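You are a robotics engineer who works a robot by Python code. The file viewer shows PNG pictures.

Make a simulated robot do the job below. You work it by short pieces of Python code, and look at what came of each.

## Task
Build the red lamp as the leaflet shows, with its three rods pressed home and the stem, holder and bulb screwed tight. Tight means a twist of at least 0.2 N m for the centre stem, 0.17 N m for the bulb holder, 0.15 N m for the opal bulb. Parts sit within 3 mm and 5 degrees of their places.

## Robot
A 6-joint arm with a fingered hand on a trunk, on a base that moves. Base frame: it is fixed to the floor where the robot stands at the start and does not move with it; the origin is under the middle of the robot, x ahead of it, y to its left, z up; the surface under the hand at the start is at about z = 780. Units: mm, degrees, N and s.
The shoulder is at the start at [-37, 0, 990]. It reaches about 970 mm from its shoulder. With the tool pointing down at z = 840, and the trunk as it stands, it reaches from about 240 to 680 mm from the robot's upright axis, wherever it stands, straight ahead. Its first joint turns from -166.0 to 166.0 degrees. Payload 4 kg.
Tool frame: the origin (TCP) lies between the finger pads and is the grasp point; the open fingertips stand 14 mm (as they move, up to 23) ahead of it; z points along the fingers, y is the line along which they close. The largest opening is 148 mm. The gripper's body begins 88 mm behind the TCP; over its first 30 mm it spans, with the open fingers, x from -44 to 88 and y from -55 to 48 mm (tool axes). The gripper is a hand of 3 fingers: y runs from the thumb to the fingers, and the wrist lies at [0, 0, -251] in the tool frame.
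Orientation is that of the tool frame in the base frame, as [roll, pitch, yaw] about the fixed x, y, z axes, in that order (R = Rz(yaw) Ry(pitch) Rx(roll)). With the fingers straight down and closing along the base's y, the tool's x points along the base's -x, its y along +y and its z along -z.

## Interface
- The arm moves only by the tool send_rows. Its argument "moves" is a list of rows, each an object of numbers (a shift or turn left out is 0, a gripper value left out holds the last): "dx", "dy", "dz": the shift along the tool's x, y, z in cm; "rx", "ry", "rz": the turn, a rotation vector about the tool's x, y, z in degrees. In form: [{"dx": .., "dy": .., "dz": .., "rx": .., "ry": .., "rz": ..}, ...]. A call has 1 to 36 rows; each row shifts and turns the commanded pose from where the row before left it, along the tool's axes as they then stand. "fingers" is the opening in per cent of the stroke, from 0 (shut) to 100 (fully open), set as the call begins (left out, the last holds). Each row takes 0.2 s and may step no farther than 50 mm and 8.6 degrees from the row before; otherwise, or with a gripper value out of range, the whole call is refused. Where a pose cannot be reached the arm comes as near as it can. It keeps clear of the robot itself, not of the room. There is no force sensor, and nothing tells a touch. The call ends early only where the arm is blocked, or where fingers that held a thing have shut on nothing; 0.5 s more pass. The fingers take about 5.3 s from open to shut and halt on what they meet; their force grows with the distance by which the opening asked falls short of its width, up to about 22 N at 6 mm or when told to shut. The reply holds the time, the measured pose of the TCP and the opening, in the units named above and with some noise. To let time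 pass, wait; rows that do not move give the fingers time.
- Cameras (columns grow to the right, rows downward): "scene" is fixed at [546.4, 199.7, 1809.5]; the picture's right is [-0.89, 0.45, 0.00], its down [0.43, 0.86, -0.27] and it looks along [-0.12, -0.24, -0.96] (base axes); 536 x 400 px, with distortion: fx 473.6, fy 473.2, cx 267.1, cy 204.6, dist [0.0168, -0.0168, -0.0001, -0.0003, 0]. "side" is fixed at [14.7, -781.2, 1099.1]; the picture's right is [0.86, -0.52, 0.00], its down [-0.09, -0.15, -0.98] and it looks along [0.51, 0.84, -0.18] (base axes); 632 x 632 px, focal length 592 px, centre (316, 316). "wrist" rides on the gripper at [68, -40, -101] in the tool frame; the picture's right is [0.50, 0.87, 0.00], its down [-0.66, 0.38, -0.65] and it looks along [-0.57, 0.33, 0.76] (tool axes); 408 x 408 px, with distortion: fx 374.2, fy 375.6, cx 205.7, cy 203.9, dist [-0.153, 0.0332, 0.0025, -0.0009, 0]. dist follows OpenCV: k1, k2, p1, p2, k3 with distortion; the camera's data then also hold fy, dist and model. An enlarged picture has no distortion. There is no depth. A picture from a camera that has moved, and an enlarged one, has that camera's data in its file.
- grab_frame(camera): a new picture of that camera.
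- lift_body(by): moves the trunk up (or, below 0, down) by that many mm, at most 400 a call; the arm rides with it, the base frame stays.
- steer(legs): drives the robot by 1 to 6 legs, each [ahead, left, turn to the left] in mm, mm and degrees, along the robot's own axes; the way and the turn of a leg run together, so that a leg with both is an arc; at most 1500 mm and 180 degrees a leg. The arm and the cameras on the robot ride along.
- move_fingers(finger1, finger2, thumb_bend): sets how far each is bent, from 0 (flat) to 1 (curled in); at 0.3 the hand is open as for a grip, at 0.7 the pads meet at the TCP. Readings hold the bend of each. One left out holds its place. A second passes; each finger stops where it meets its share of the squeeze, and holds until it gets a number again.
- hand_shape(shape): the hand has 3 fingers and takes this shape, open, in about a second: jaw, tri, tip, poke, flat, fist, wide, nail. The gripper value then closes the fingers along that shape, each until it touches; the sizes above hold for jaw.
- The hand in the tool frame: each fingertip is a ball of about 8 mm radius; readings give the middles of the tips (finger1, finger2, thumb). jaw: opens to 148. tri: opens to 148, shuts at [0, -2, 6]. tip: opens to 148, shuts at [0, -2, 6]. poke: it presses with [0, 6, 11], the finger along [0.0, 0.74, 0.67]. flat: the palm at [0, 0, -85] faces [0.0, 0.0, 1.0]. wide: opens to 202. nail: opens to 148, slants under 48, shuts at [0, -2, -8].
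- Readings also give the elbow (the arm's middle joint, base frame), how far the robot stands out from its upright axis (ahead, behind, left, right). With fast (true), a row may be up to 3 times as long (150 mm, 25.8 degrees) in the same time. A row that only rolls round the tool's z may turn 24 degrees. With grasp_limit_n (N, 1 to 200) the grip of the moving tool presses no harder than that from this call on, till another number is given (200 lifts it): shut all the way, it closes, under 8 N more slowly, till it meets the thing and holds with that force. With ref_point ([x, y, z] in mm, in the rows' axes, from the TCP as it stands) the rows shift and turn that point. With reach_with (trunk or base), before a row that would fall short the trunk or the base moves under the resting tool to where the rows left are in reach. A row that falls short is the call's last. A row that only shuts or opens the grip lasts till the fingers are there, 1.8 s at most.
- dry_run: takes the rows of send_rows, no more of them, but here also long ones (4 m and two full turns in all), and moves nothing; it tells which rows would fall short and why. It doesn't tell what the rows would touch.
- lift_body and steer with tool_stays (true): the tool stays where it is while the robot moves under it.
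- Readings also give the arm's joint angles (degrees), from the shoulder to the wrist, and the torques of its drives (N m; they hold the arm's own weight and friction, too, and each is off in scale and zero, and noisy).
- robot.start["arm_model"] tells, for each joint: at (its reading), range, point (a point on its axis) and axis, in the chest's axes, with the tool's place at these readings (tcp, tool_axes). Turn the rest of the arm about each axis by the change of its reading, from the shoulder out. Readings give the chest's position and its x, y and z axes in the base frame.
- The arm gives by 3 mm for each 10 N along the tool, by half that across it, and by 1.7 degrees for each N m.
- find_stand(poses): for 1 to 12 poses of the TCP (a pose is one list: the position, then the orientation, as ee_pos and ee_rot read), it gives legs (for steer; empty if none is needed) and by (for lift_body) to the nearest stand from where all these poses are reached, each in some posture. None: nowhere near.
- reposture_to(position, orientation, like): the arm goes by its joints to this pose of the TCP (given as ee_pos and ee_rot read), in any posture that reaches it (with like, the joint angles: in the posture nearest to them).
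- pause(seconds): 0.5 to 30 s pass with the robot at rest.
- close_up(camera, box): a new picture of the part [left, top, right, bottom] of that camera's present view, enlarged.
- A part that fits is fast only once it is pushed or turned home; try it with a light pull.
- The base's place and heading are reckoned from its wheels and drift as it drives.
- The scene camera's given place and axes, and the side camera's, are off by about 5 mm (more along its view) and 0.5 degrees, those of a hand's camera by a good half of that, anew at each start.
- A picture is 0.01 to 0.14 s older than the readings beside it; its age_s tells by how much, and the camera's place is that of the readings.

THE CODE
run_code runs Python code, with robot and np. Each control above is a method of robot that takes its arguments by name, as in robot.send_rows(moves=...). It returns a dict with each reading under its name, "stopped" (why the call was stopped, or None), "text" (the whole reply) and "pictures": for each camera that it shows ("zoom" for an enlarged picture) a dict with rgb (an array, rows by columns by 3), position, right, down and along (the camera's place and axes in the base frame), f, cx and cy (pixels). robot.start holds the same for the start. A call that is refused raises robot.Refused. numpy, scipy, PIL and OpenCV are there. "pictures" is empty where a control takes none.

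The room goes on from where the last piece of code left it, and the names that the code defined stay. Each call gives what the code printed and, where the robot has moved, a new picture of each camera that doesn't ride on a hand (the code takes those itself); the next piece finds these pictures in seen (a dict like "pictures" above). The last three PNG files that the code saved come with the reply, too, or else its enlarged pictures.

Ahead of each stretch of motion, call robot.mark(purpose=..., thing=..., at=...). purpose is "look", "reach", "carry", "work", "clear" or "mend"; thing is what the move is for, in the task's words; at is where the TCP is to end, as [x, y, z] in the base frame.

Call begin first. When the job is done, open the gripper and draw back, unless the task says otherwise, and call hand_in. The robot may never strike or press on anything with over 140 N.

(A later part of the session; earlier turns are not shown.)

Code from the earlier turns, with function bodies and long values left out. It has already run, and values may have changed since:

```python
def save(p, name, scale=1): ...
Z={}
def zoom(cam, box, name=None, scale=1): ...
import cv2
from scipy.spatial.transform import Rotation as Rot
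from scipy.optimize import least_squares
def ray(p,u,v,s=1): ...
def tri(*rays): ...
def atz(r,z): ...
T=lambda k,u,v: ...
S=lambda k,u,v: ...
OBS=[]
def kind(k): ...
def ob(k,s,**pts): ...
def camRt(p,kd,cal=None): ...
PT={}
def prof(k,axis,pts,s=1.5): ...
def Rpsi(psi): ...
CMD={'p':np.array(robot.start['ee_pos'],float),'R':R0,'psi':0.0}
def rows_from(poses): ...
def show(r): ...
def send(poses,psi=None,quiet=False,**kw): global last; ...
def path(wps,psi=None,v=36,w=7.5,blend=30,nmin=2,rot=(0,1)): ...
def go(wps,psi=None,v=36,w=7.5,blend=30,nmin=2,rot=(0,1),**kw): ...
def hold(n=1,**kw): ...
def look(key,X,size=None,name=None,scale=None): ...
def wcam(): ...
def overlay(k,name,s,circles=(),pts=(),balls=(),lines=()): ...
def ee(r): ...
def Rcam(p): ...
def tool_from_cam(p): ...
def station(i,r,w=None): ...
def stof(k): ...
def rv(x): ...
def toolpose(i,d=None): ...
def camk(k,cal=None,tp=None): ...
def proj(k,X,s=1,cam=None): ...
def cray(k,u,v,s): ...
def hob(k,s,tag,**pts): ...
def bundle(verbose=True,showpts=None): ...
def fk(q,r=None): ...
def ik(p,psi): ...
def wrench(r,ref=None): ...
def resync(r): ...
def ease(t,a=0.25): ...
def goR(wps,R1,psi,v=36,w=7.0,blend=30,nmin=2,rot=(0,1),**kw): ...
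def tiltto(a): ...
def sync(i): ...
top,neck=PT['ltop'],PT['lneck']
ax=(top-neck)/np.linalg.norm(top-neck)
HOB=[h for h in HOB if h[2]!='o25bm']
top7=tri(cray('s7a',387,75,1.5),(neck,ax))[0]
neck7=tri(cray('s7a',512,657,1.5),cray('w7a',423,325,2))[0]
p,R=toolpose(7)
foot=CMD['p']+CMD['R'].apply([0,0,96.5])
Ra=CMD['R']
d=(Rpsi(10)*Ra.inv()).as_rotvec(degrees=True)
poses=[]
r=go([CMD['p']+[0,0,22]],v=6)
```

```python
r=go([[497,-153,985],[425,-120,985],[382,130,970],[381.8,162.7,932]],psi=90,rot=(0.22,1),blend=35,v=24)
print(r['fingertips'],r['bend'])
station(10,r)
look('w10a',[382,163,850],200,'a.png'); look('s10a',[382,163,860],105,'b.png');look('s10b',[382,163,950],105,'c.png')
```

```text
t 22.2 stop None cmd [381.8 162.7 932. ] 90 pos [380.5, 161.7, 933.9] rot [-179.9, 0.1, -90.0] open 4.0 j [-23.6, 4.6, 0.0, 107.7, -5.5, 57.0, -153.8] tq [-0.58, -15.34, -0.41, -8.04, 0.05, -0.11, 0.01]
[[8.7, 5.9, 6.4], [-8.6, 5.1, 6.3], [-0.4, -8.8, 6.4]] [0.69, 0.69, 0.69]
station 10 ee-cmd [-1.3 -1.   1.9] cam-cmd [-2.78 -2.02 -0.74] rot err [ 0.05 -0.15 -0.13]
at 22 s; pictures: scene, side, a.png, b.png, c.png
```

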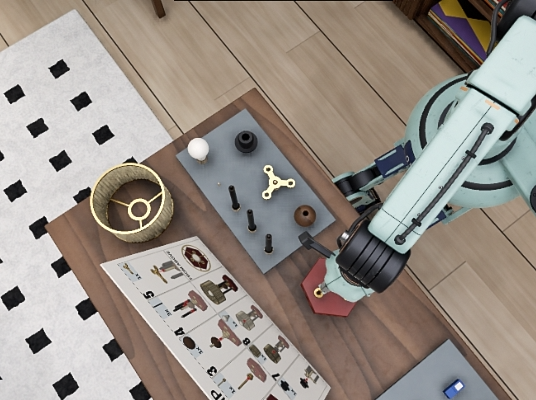

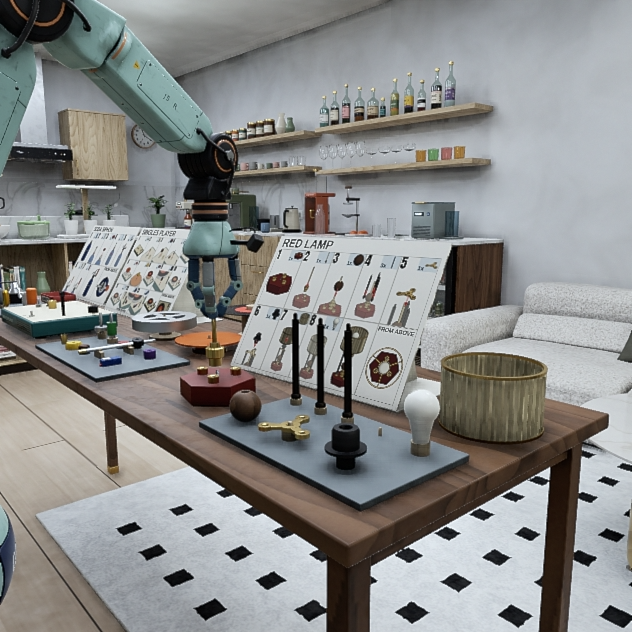

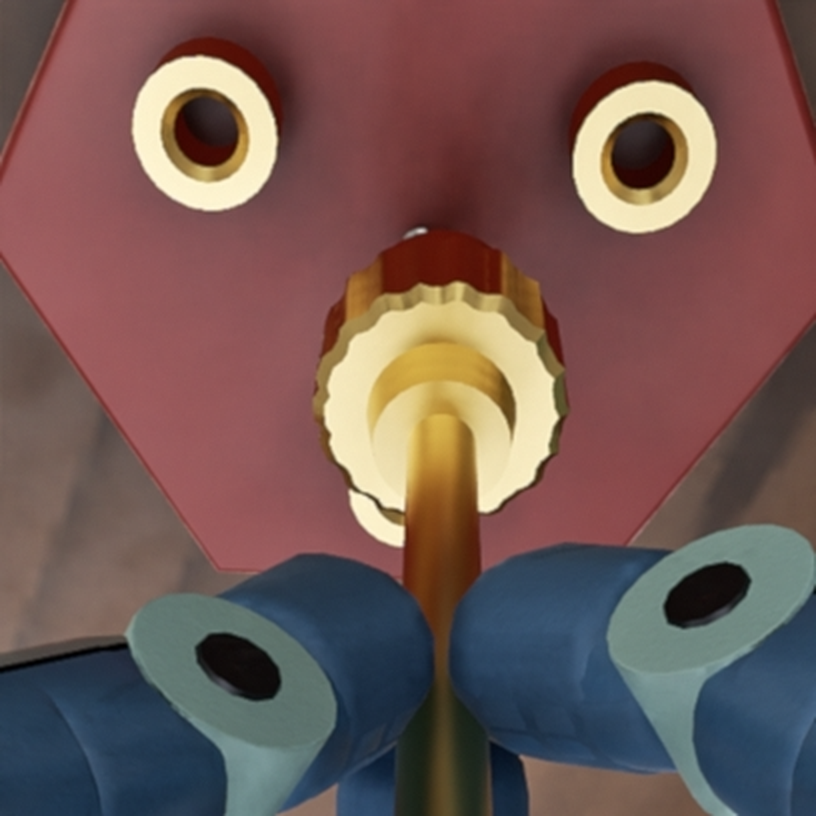

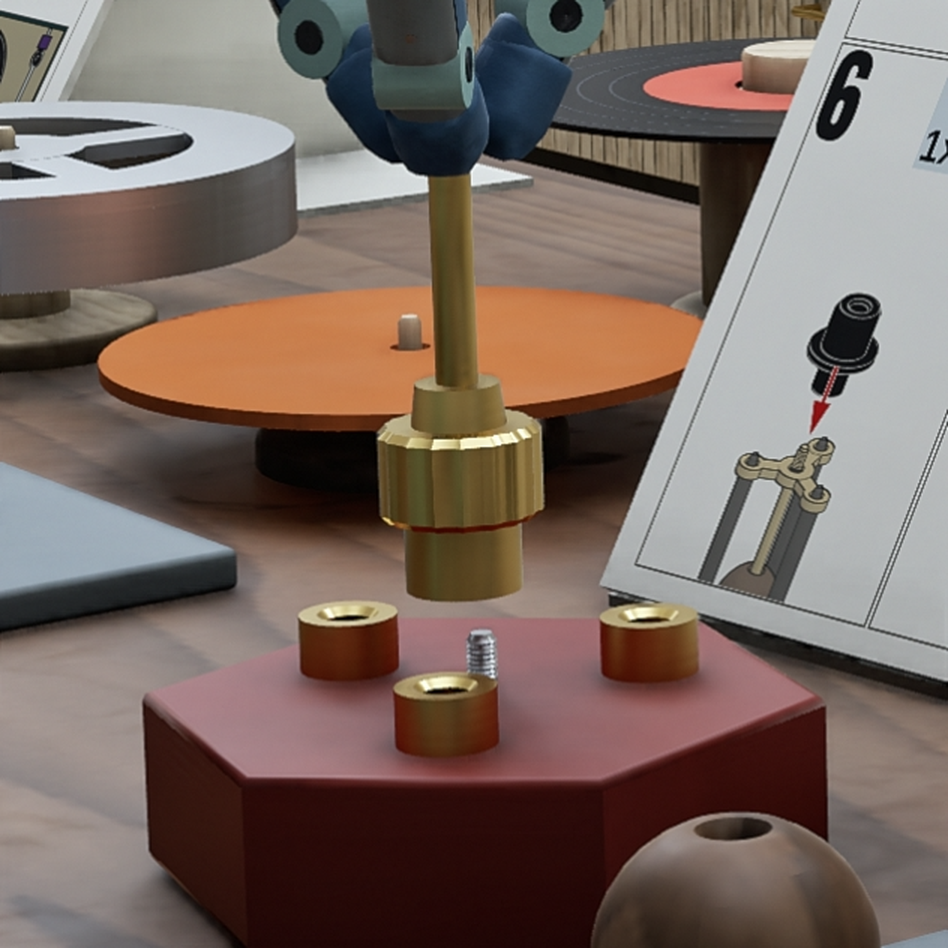

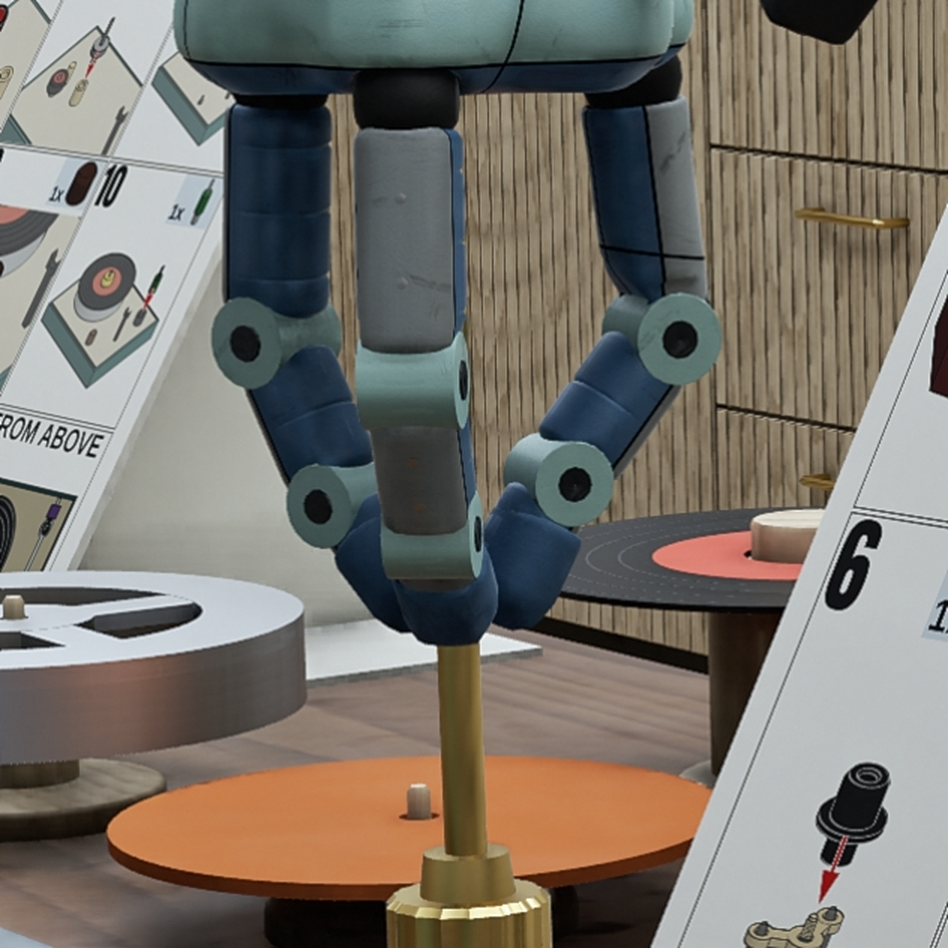

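```python
ob('w10a',2,sockA=(205,133),sockB=(645,157))
bundle(showpts=['stud','sockA','sockB','sockC','stem'])
def fitaxis(X0,obs,tilt_sd=3,verbose=True):
    # obs: (key,scale,'c',h,r,[(u,v)..]) circle at height h ; (key,scale,'s',r,[(u,v)]) cylinder outline
    rays=[]
    for o in obs:
        for u,v in o[-1]: rays.append((o,cray(o[0],u,v,o[1])))
    def res(x):
        a=np.array([np.tan(np.radians(x[3])),np.tan(np.radians(x[4])),1]);a/=np.linalg.norm(a);out=[]
        for o,(t,d) in rays:
            if o[2]=='s':
                n=np.cross(d,a);out.append(abs((x[:3]-t)@n)/np.linalg.norm(n)-o[3])
            else:
                c=x[:3]+o[3]*a
                if o[4]==0:
                    e1=np.cross(d,a);e1/=np.linalg.norm(e1);out+=[(c-t)@e1,(c-t)@np.cross(d,e1)];continue
                P=t+d*((c-t)@a)/(d@a);e=P-c;rr=np.linalg.norm(e);tg=np.cross(a,e/rr);n=np.cross(d,tg);n/=np.linalg.norm(n)
                out.append((rr-o[4])*abs(n@e/rr))
        return np.r_[np.array(out)/0.15,x[3:]/tilt_sd]
    s=least_squares(res,np.r_[X0,0,0]);sd=np.sqrt(np.diag(np.linalg.pinv(s.jac.T@s.jac)))
    if verbose: print('fit',s.x,'sd',sd,'res',s.fun[:-2]*0.15)
    a=np.array([np.tan(np.radians(s.x[3])),np.tan(np.radians(s.x[4])),1]);return s.x[:3],a/np.linalg.norm(a)
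b,a=fitaxis([380,162,836],[('w10a',2,'c',40.6,8.1,[(442,381),(372,448),(512,448)]),('w10a',2,'s',3.9,[(405,530),(480,530),(395,800),(490,800)]),
 ('s10a',1.5,'c',40.6,0,[(457,383)]),('s10a',1.5,'s',3.9,[(429,185),(472,185),(435,360),(477,360)]),('s10a',1.5,'s',11.05,[(405,580),(523,580)]),('s10a',1.5,'c',0,11.05,[(464,602)])])
p,R=toolpose(10);print('tool',p,'foot in tool',R.T@(b-p),'axis in tool',R.T@a*100,'err',b-PT['stud'])
overlay('w10a','a.png',2,circles=[(b+40.6*a,8.1),(b+32*a,15),(b,11),(PT['stud']-[0,0,12],2.9),(PT['sockC'],9.5),(PT['sockA'],9.5)])
```

```text
cost 22393.261154008647 {'side': array([  7.65,  38.64, 241.81,   7.74,  -0.46,   5.25]), 'scene': array([-63.23, -84.84, 212.41,  -4.82,   3.83,  -0.33]), 'wrist': array([ -2.67, -13.74,  44.78,  -5.24,   4.6 ,   4.86])}
{'To25d': array([24.12,  9.8 , -3.12]), 'o100d': array([58.61,  8.99, -5.99]), 'o100m': array([ 48.84,   7.19, -28.82]), 'o25bd': array([ 35.1 ,  -0.45, -20.61]), 'o25d': array([32.36,  6.2 , -5.25]), 'o25m': array([ 38.65,   6.09, -28.62])}
st 0 [ 9.13  5.02 -3.51  0.12  1.19  0.16] true-cmd [ 9.46  4.37 -3.57]
st 1 [-8.79 12.93 26.63  0.62 -0.31  0.13] true-cmd [-7.34 11.35 25.73]
st 4 [-13.38   0.18  -1.91   0.08  -0.14  -0.19] true-cmd [-13.28   0.32  -1.99]
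st 6 [ 5.08  6.39 11.33  0.01  0.31 -0.  ] true-cmd [ 6.52  5.95 11.35]
st 10 [  7.11 -23.56 -31.03   1.42   1.09  -0.05] true-cmd [  4.85 -25.22 -30.85]
stud [406.52 101.85 932.69]
sockA [403.44  90.44 932.62]
sockB [420.47  94.09 934.46]
sockC [395.73 123.87 934.13]
stem [ 485.39 -135.06  981.27]
  res ('t_base', 'sockA', 559) [-4.56 12.63]
  res ('t_base', 'sockB', 370) [  6.72 -10.93]
  res ('s_base', 'sockA', 392) [ 6.17 -5.95]
  res ('s_base', 'sockB', 595) [-7.29 -0.84]
  res ('s_base', 'sockC', 294) [-0.03  1.51]
  res ('s_base', 'ball', 679) [-0.28  0.6 ]
  res ('s_base', 'mat1', 261) [-0.6  -1.01]
  res ('t_mid', 'ball', 761) [-0.48 -0.56]
  res ('t_mid', 'mat1', 1027) [-0.52 -0.13]
  res ('t_mid', 'peg', 493) [-0.21  0.53]
  res ('t_mid', 'sp1', 630) [-0.55  0.37]
  res ('t_mid', 'sp2', 432) [ 0.24 -0.72]
  res ('t_mid', 'sp3', 419) [-0.2   1.49]
  res ('s_mid', 'sp1', 138) [-0.36  1.57]
  res ('s_mid', 'sp2', 474) [-0.09 -2.94]
  res ('s_mid', 'sp3', 474) [0.68 0.77]
  res ('s_mid', 'holder', 866) [ 0.7  -0.07]
  res ('s_mid', 'mat2', 466) [0.15 1.21]
  res ('t_stem', 'holder', 752) [0.7  0.08]
  res ('t_stem', 'stem', 389) [ 1.31 -0.09]
  res ('s_tops', 'rod1', 93) [-0.46  5.78]
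  res ('s_tops', 'rod2', 320) [-0.17  0.97]
  res ('s_tops', 'rod3', 571) [-0.24 -3.36]
  res ('t_rods', 'rod3', 305) [ 0.84 -3.57]
  res ('t_rods', 'rod2', 484) [ 0.16 -0.61]
  res ('t_rods', 'rod1', 668) [0.08 1.35]
  res ('w0a', 'rod3', 695) [0.22 1.45]
  res ('w0b', 'rod2', 347) [0.08 0.97]
  res ('w0b', 'rod1', 693) [-1.61 -1.27]
  res ('w0c', 'peg', 158) [ 0.06 -0.57]
  res ('w0c', 'ball', 732) [0.45 0.56]
  res ('w1b', 'stem', 409) [-1.07  1.01]
  res ('w1c', 'rod3', 418) [0.98 3.21]
  res ('w1c', 'L3', 55) [-0.3   0.56]
  res ('w0e', 'L1', 307) [ 0.51 -0.51]
  res ('w0e', 'L2', 522) [ 0.52 -0.47]
  res ('w0e', 'L3', 397) [ 0.39 -0.65]
  res ('w1d', 'sp3', 444) [ 0.32 -1.31]
  res ('s4b', 'ltop', 396) [1.42 1.59]
  res ('s4b', 'lneck', 514) [ 0.38 -0.24]
  res ('w4a', 'ltop', 502) [ 1.22 -1.45]
  res ('w6a', 'ltop', 400) [-0.14  2.6 ]
  res ('w6a', 'lneck', 398) [ 0.35 -0.39]
  res ('w10a', 'sockA', 205) [14.57  2.35]
  res ('w10a', 'sockB', 645) [-13.19  -2.59]
  res ('s_hand', 'f1', 'o100m') [-1.34  0.14]
  res ('s_hand', 'f1', 'o100d') [-1.54  0.19]
  res ('t_hand', 'f1', 'o100m') [-1.21 -0.43]
  res ('t_hand', 'f1', 'o100d') [-1.21 -0.52]
  res ('t_hand', 'f2', 'o100m') [0.37 0.11]
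  res ('t_hand', 'f2', 'o100d') [ 0.53 -0.01]
  res ('s1h', 'f1', 'o25d') [0.58 0.04]
  res ('s1h', 'f2', 'o25m') [-0.61  0.08]
  res ('s1h', 'f2', 'o25d') [2.95 0.2 ]
  res ('t1h', 'f1', 'o25m') [-0.44  0.31]
  res ('t1h', 'f1', 'o25d') [ 0.18 -1.09]
  res ('t1h', 'f2', 'o25m') [0.16 0.62]
  res ('t1h', 'f2', 'o25d') [-1.93  0.66]
  res ('w1a', 'f1', 'o25d') [-1.11  1.13]
  res ('s1h', 'th', 'To25d') [-0.96  0.44]
  res ('w1a', 'th', 'To25d') [-0.89  0.46]
fit [420.67 112.03 929.99 -19.52 -36.38] sd [0.13 0.18 0.22 0.34 0.49] res [ 3.98  3.99  4.02  2.4   2.54 -0.47 -0.05  6.91  6.75  2.26 -3.13  5.33 -0.08  7.27 -8.46  2.58]
tool [386.65 137.48 901.15] foot in tool [ 24.59 -33.62 -30.04] axis in tool [ 55.13  28.55 -78.4 ] err [14.15 10.18 -2.7 ]
at 22 s; pictures: a.png
```

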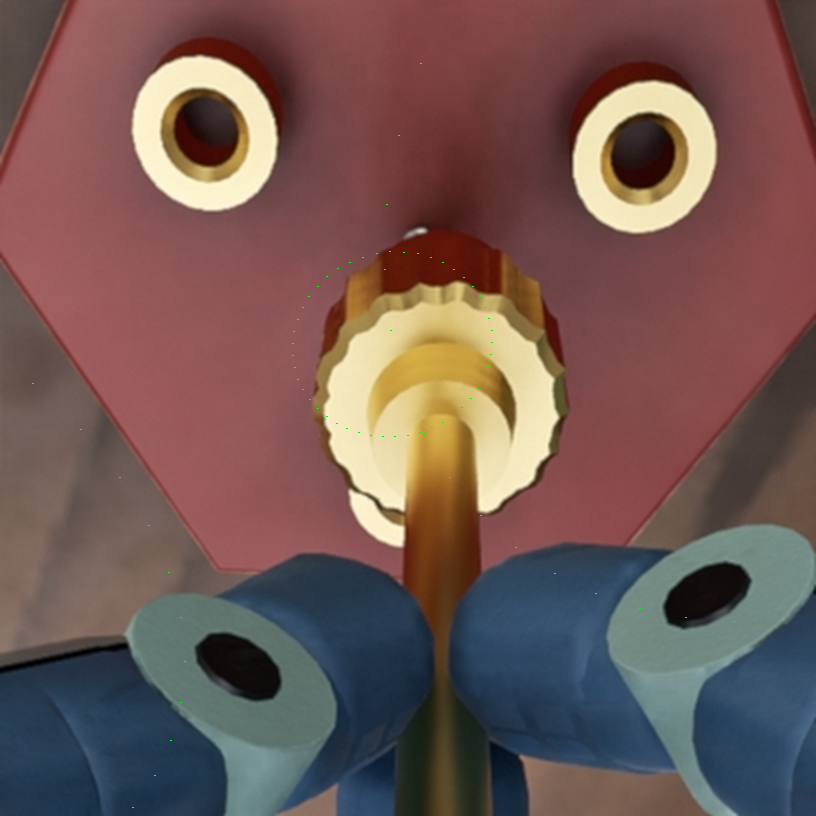

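```python
OBS[:]=[o for o in OBS if o[0]!='w10a']
ob('w10a',2,sockB=(205,133),sockA=(645,157))
bundle(showpts=['stud','sockA','sockB','sockC','stem'])
O10=[('w10a',2,'c',40.6,8.1,[(442,381),(372,448),(512,448)]),('w10a',2,'s',3.9,[(405,530),(480,530),(395,800),(490,800)]),
 ('s10a',1.5,'c',40.6,0,[(457,383)]),('s10a',1.5,'s',3.9,[(429,185),(472,185),(435,360),(477,360)]),('s10a',1.5,'s',11.05,[(405,580),(523,580)]),('s10a',1.5,'c',0,11.05,[(464,602)])]
b,a=fitaxis([380,162,836],O10)
p,R=toolpose(10);print('tool',p,R[:,2]*57.3,'foot in tool',R.T@(b-p),'axis in tool',R.T@a*57.3,'err',b-PT['stud'])
overlay('w10a','a.png',2,circles=[(b+40.6*a,8.1),(b+32*a,15),(b,11),(PT['stud']-[0,0,12],2.9),(PT['sockC'],9.5),(PT['sockA'],9.5)])
```

```text
cost 22.11125036905517 {'side': array([ 0.3 , -0.02,  3.66,  0.16, -0.06,  0.03]), 'scene': array([-2.94, -2.7 ,  8.53,  0.26, -0.26,  0.07]), 'wrist': array([-0.25,  0.77,  4.44, -0.12, -0.04, -0.06])}
{'To25d': array([ 36.57,   8.68, -15.66]), 'o100d': array([ 77.91,   8.32, -16.88]), 'o100m': array([ 66.43,   9.05, -49.02]), 'o25bd': array([ 42.6 ,   8.42, -11.18]), 'o25d': array([ 42.07,   8.69, -11.04]), 'o25m': array([ 53.43,   9.38, -42.84])}
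st 0 [ 0.23 -0.07 -0.37 -0.02 -0.01 -0.07] true-cmd [ 0.55 -0.72 -0.44]
st 1 [-0.21 -0.08  0.24 -0.01  0.12  0.08] true-cmd [ 1.24 -1.66 -0.65]
st 4 [ 0.18 -0.34 -0.05 -0.03  0.01  0.01] true-cmd [ 0.28 -0.2  -0.13]
st 6 [ 0.01  0.21 -0.01  0.03  0.08 -0.04] true-cmd [ 1.46 -0.23  0.02]
st 10 [-0.25  0.34  0.22  0.02  0.02 -0.  ] true-cmd [-2.51 -1.33  0.4 ]
stud [382.67 160.05 828.74]
sockA [364.38 131.71 827.84]
sockB [416.69 158.43 827.87]
sockC [367.17 190.39 827.87]
stem [ 496.97 -153.23  949.74]
fit [379.46 160.01 837.68  -0.12   0.23] sd [0.1  0.22 0.11 0.09 0.2 ] res [-0.15 -0.05 -0.03 -0.01  0.08 -0.01 -0.03  0.   -0.35  0.02  0.16  0.06 -0.02 -0.01  0.09 -0.3 ]
tool [379.29 161.37 932.4 ] [  0.13   0.07 -57.3 ] foot in tool [ 1.48  0.04 94.72] axis in tool [ -0.3   -0.01 -57.3 ] err [-3.21 -0.04  8.94]
at 22 s; pictures: a.png
```

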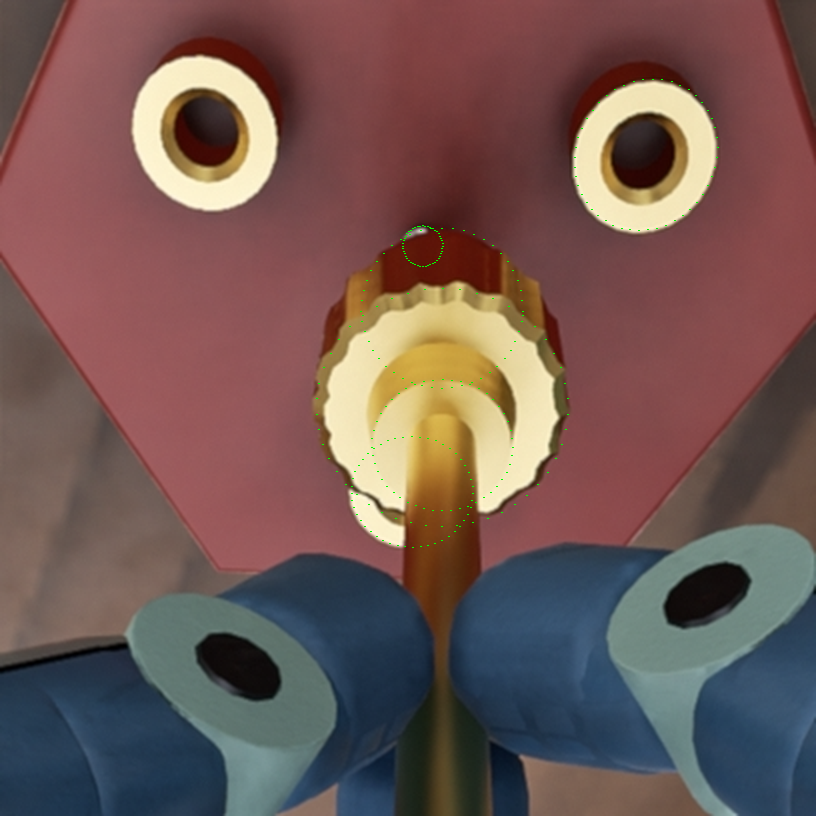

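```python
sync(10)
def sidebox(key,X,size=105,name=None): return look(key,X,size,name)
def match(k0,k1,box,s=1.5,search=90):
    l,t,r_,b_=[int(round(x/s)) for x in box];A=cv2.cvtColor(Z[k0]['rgb'],cv2.COLOR_RGB2LAB).astype(np.float32);B=cv2.cvtColor(Z[k1]['rgb'],cv2.COLOR_RGB2LAB).astype(np.float32)
    m=cv2.matchTemplate(B,A[t:b_,l:r_],cv2.TM_CCOEFF_NORMED);_,mx,_,(x,y)=cv2.minMaxLoc(m)
    sx=0.5*(m[y,x-1]-m[y,x+1])/(m[y,x-1]-2*m[y,x]+m[y,x+1]);sy=0.5*(m[y-1,x]-m[y+1,x])/(m[y-1,x]-2*m[y,x]+m[y+1,x])
    return np.array([x+sx-l,y+sy-t])*s,mx
def track(k0,k1,box,X,s=1.5):
    d,mx=match(k0,k1,box,s);u=proj(k0,X,s)+d
    o,dd=cray(k1,*u,s);a=np.array([*PT['stud'][:2],0.]);n=a-o;n[2]=0;n/=np.linalg.norm(n);P=o+dd*((a-o)@n)/(dd@n)
    return round(float((P-a)@np.array([n[1],-n[0],0])),2),round(float(P[2]),2),round(float(mx),2)
neck10=b+40.6*a
def stemz(key,name=None):
    look(key,[382,163,860],105,name);l,z,m=track('s10a',key,(400,350,515,440),neck10);print('stem lateral',l,'foot z',round(z-40.6,2),'below stud top',round(PT['stud'][2]-z+40.6,2),'q',m)
stemz('s10c')
p0=CMD['p']+[3.2,0.0,0]
r=goR([p0+[0,0,-4],p0+[0,0,-13]],CMD['R'],90,v=3,blend=2)
station(11,r);stemz('s11a','b.png');look('w11a',[382,163,845],200,'a.png');print(r['fingertips'])
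```

```text
stem lateral -3.1 foot z 837.45 below stud top -8.71 q 0.99
t 24.0 stop None cmd [382.49 161.37 919.4 ] 90 pos [383.7, 162.2, 920.1] rot [-179.9, 0.1, -90.1] open 4.0 j [-23.3, 6.1, 0.0, 108.1, -5.5, 55.1, -153.9] tq [-0.6, -15.6, -0.18, -7.53, 0.04, -0.11, 0.05]
station 11 ee-cmd [1.21 0.83 0.7 ] cam-cmd [ 1.06  0.36 -0.48] rot err [ 0.1   0.   -0.05]
stem lateral 0.39 foot z 845.63 below stud top -16.89 q 0.58
[[8.7, 5.9, 6.4], [-8.6, 5.1, 6.3], [-0.4, -8.8, 6.4]]
at 24 s; pictures: scene, side, b.png, a.png
```

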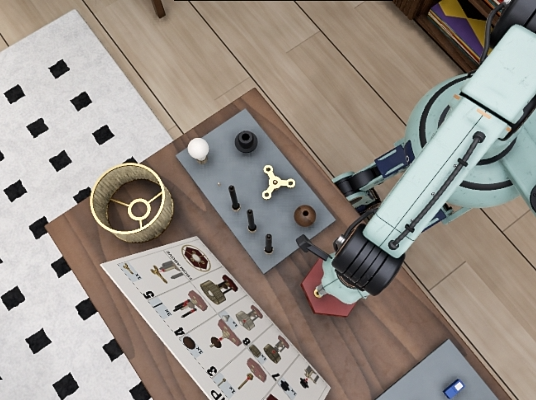

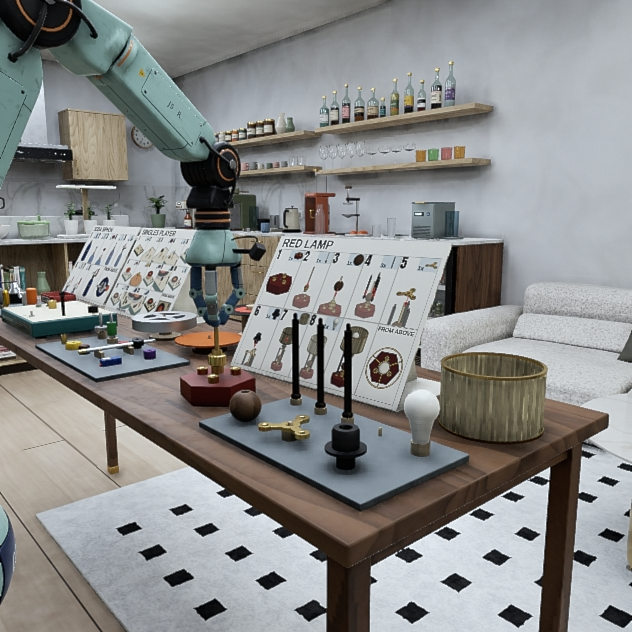

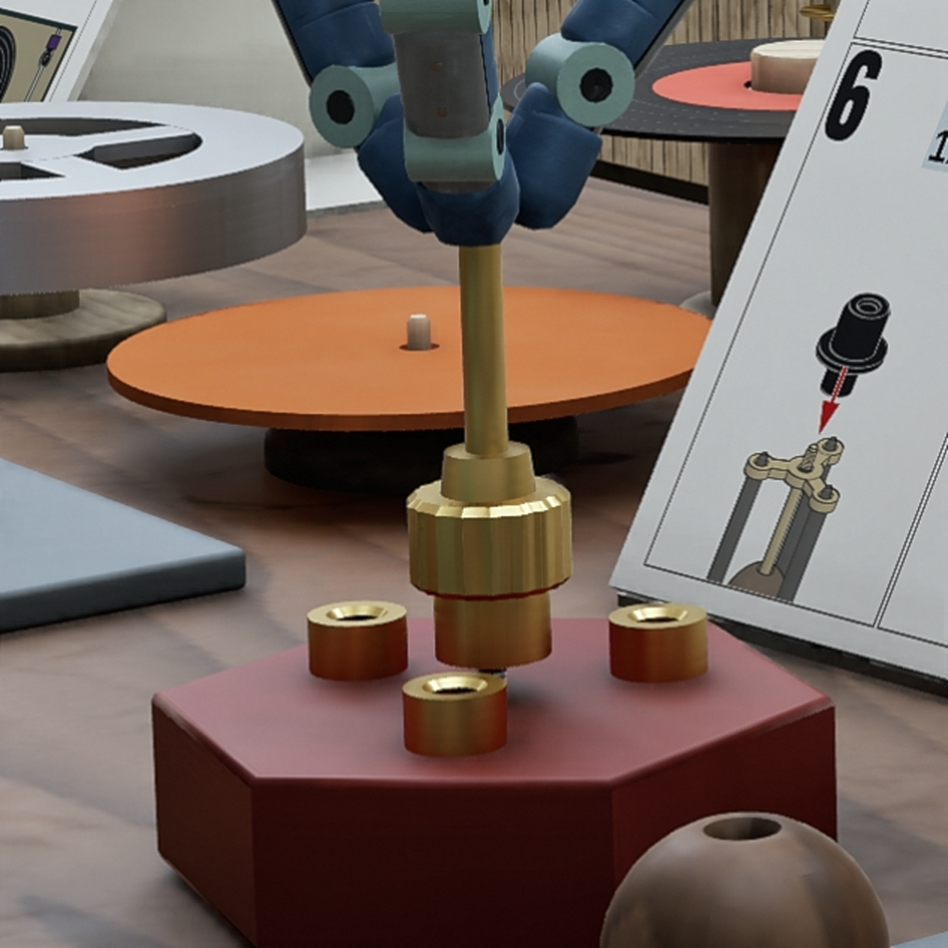

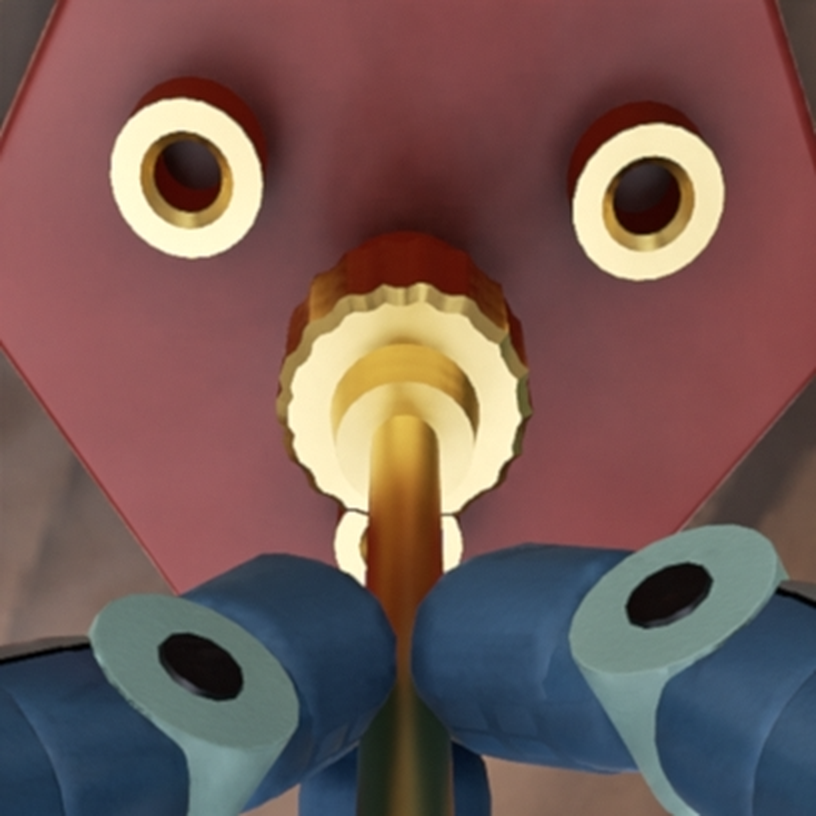

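```python
def stemz(key,name=None):
    look(key,[382,163,860],105,name);l,z,m=track('s10a',key,(416,378,503,560),neck10);print('stem lateral',l,'foot z',round(z-40.6,2),'below stud top',round(PT['stud'][2]-z+40.6,2),'q',m)
stemz('s11a');ref=r
r=goR([CMD['p']+[-0.3,0,-2.5]],CMD['R'],90,v=1.2)
station(12,r);stemz('s12a','b.png');look('w12a',[382,163,842],200,'a.png');print(r['fingertips'],wrench(r,ref))
```

```text
stem lateral 0.36 foot z 824.03 below stud top 4.71 q 0.94
t 25.0 stop None cmd [382.19 161.37 916.9 ] 90 pos [382.6, 161.9, 917.8] rot [-180.0, 0.1, -90.1] open 4.0 j [-23.2, 6.2, 0.0, 108.4, -5.5, 54.7, -153.9] tq [-1.0, -16.58, -0.2, -8.24, 0.06, -0.27, 0.05]
station 12 ee-cmd [0.41 0.53 0.9 ] cam-cmd [ 0.81 -0.86 -0.28] rot err [-0.01  0.06 -0.02]
stem lateral -0.15 foot z 820.34 below stud top 8.4 q 0.96
[[8.7, 5.9, 6.4], [-8.6, 5.1, 6.3], [-0.4, -8.8, 6.4]] [-0.32  0.72  1.89 -0.09 -0.21 -0.  ]
at 25 s; pictures: scene, side, b.png, a.png
```

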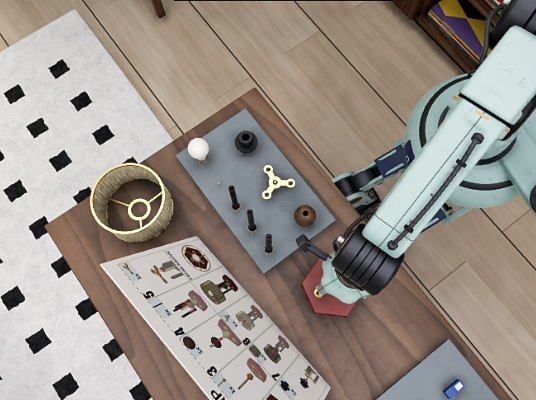

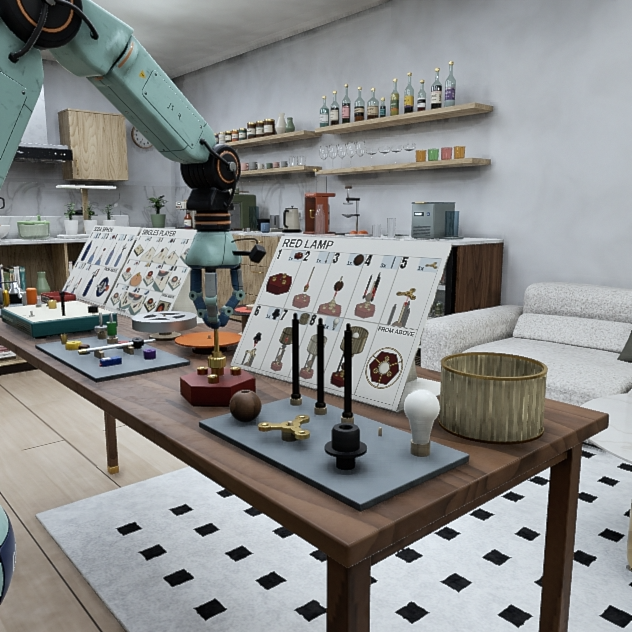

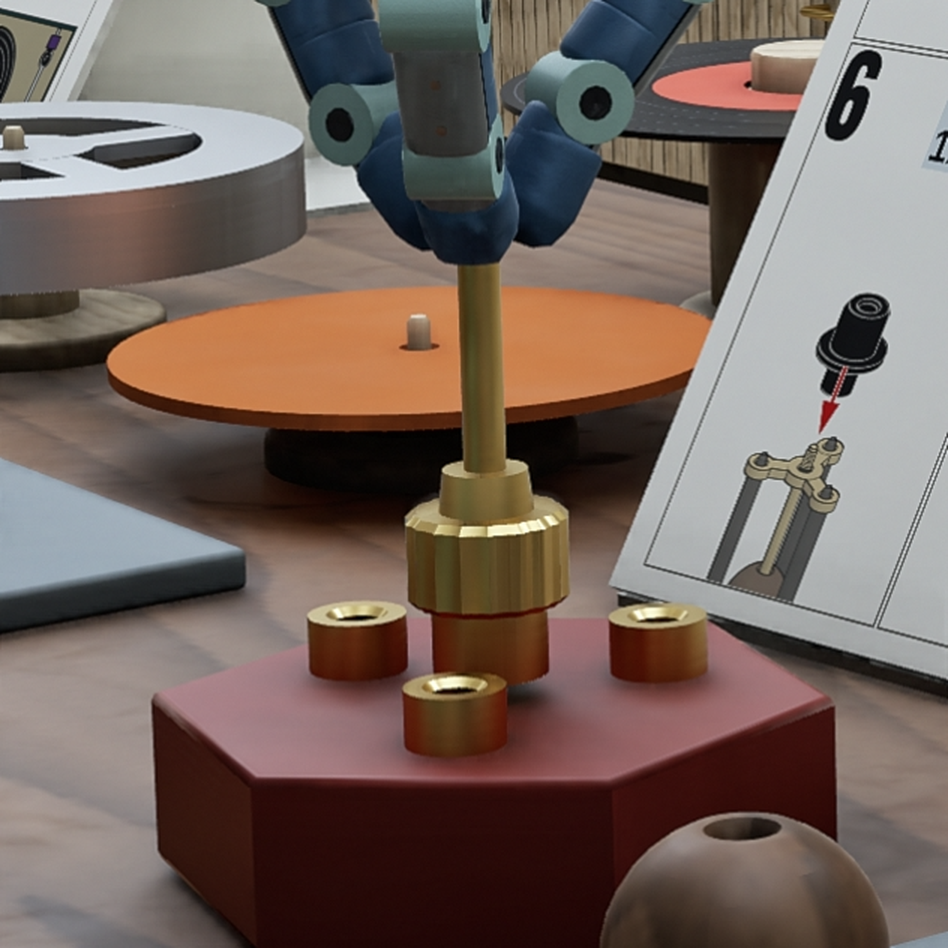

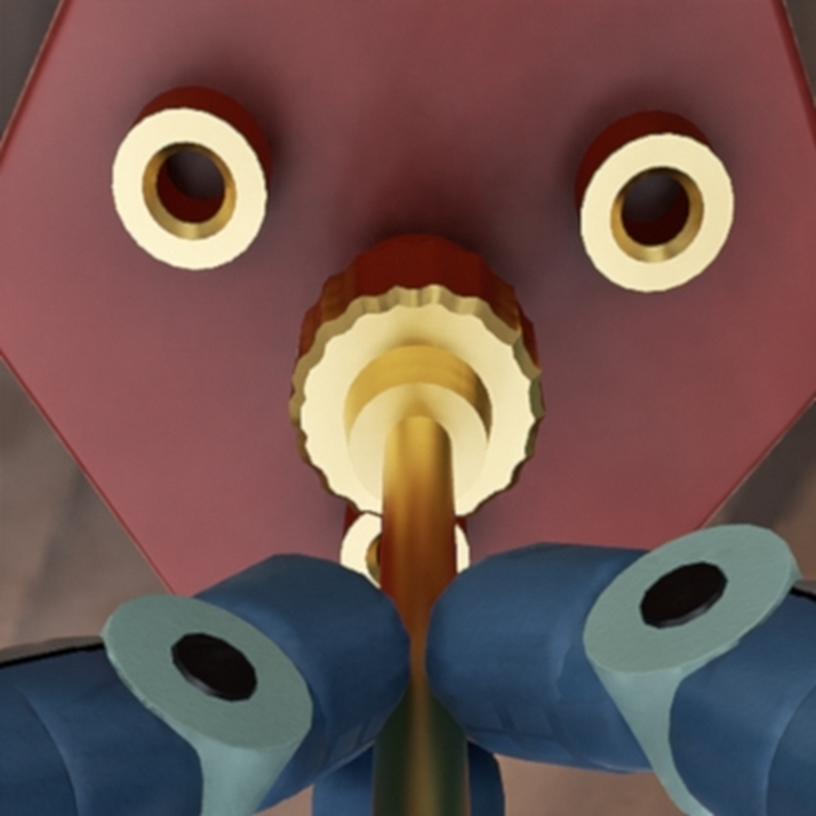

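```python
def roll(deg,feed=0.0,step=16,**kw):
    # deg>0: clockwise seen from above
    sg=np.sign(deg);D=abs(deg)
    if D<=16: inc=[D/max(2,int(np.ceil(D/min(step,8))))]*max(2,int(np.ceil(D/min(step,8))))
    elif step<=8: n=int(np.ceil(D/step));inc=[D/n]*n
    else: n=int(np.ceil((D-16)/step));inc=[8]+[(D-16)/n]*n+[8]
    poses=[];p=CMD['p'].copy();R=CMD['R'];small=sum(1 for d in inc if d<=8.01)
    for d in inc:
        if d<=8.01: p=p+R.apply([0,0,feed/small])
        R=R*Rot.from_euler('z',sg*d,degrees=True);poses.append((p,R))
    return send(poses,CMD['psi']-deg,**kw)
robot.mark(purpose='work',thing='centre stem',at=[382,161,914])
r=roll(120,feed=1.2,step=8)
station(13,r);stemz('s13a','b.png');look('w13a',[382,161,842],200,'a.png');print(r['fingertips'],wrench(r,ref))
```

```text
t 28.3 stop None cmd [382.19 161.37 915.7 ] -30 pos [382.3, 159.5, 916.7] rot [179.9, 0.2, 150.0] open 4.4 j [-23.3, 6.1, 0.0, 108.7, -5.8, 54.5, -33.7] tq [-3.21, -14.72, -0.72, -7.7, 0.98, -0.4, 0.02]
station 13 ee-cmd [ 0.11 -1.87  1.  ] cam-cmd [ 0.56 -1.62 -0.24] rot err [-0.13 -0.2  -0.03]
stem lateral -0.33 foot z 820.11 below stud top 8.63 q 0.91
[[9.4, 5.0, 5.1], [-9.2, 3.2, 5.8], [-0.4, -8.8, 6.4]] [-0.06  6.32 -1.03 -0.4   0.24  0.03]
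at 28 s; pictures: scene, side, b.png, a.png
```

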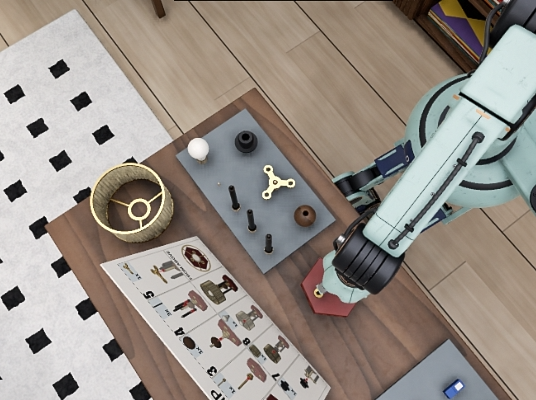

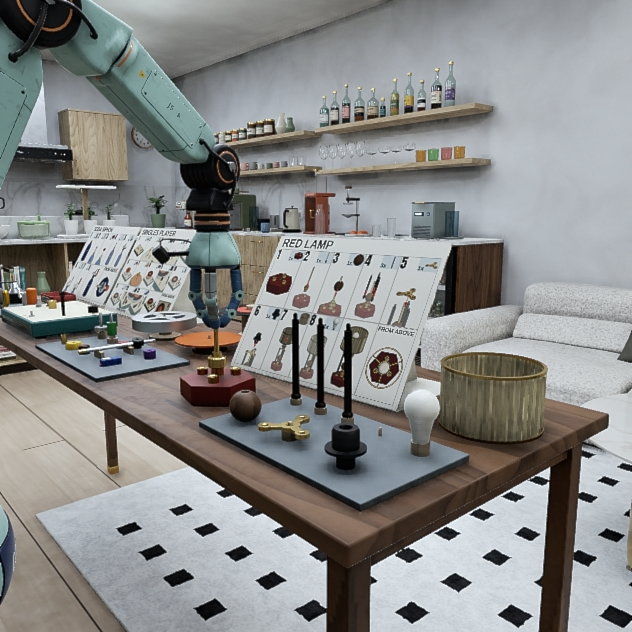

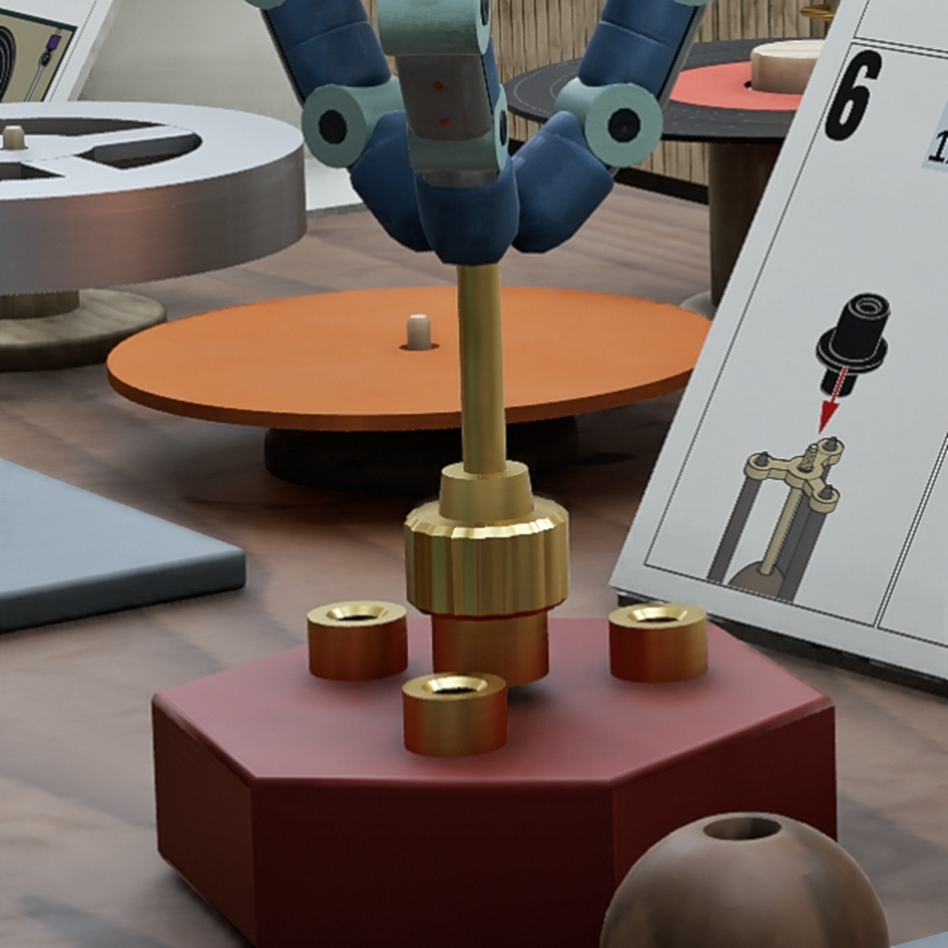

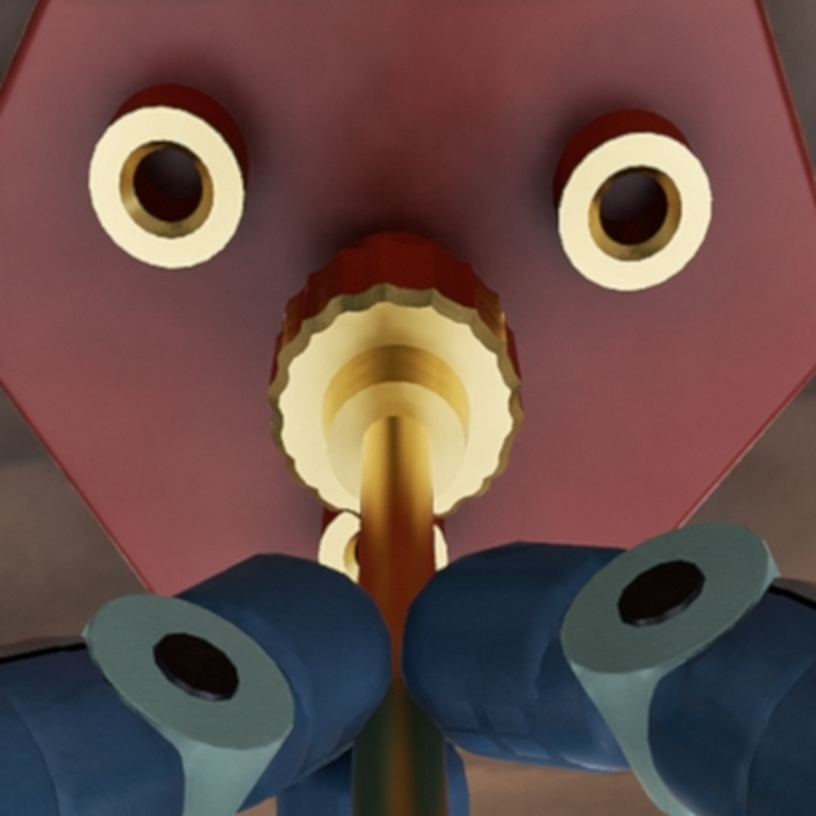

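```python
def roll(deg,feed=0.0,step=16,shift=(0,0,0),**kw):
    sg=np.sign(deg);D=abs(deg)
    if D<=16 or step<=8: n=max(2,int(np.ceil(D/min(step,8))));inc=[D/n]*n
    else: n=int(np.ceil((D-16)/step));inc=[8]+[(D-16)/n]*n+[8]
    poses=[];p=CMD['p']+np.array(shift,float);R=CMD['R'];small=sum(1 for d in inc if d<=8.01)
    for d in inc:
        if d<=8.01: p=p+R.apply([0,0,feed/small])
        R=R*Rot.from_euler('z',sg*d,degrees=True);poses.append((p,R))
    return send(poses,CMD['psi']-deg,**kw)
r=roll(200,feed=0.0,step=16,shift=(0.2,-1.4,0))
station(14,r);stemz('s14a','b.png');look('w14a',[382,161,842],200,'a.png');print(r['fingertips'],wrench(r,ref))
```

```text
t 31.5 stop None cmd [382.39 159.97 915.7 ] -230 pos [383.6, 160.9, 918.5] rot [-179.7, 0.0, -49.8] open 4.4 j [-23.1, 6.2, 0.0, 108.5, -5.4, 54.5, 165.6] tq [-0.62, -14.62, -0.3, -7.32, -0.21, -0.05, -0.03]
station 14 ee-cmd [1.21 0.93 2.8 ] cam-cmd [ 0.53  1.04 -0.27] rot err [ 0.05 -0.04  0.31]
stem lateral -0.2 foot z 819.63 below stud top 9.11 q 0.92
[[7.0, 7.4, 5.7], [-8.6, 6.2, 6.3], [-0.4, -8.8, 6.4]] [ 1.46  0.71 -1.42 -0.43  0.31  0.08]
at 31 s; pictures: scene, side, b.png, a.png
```

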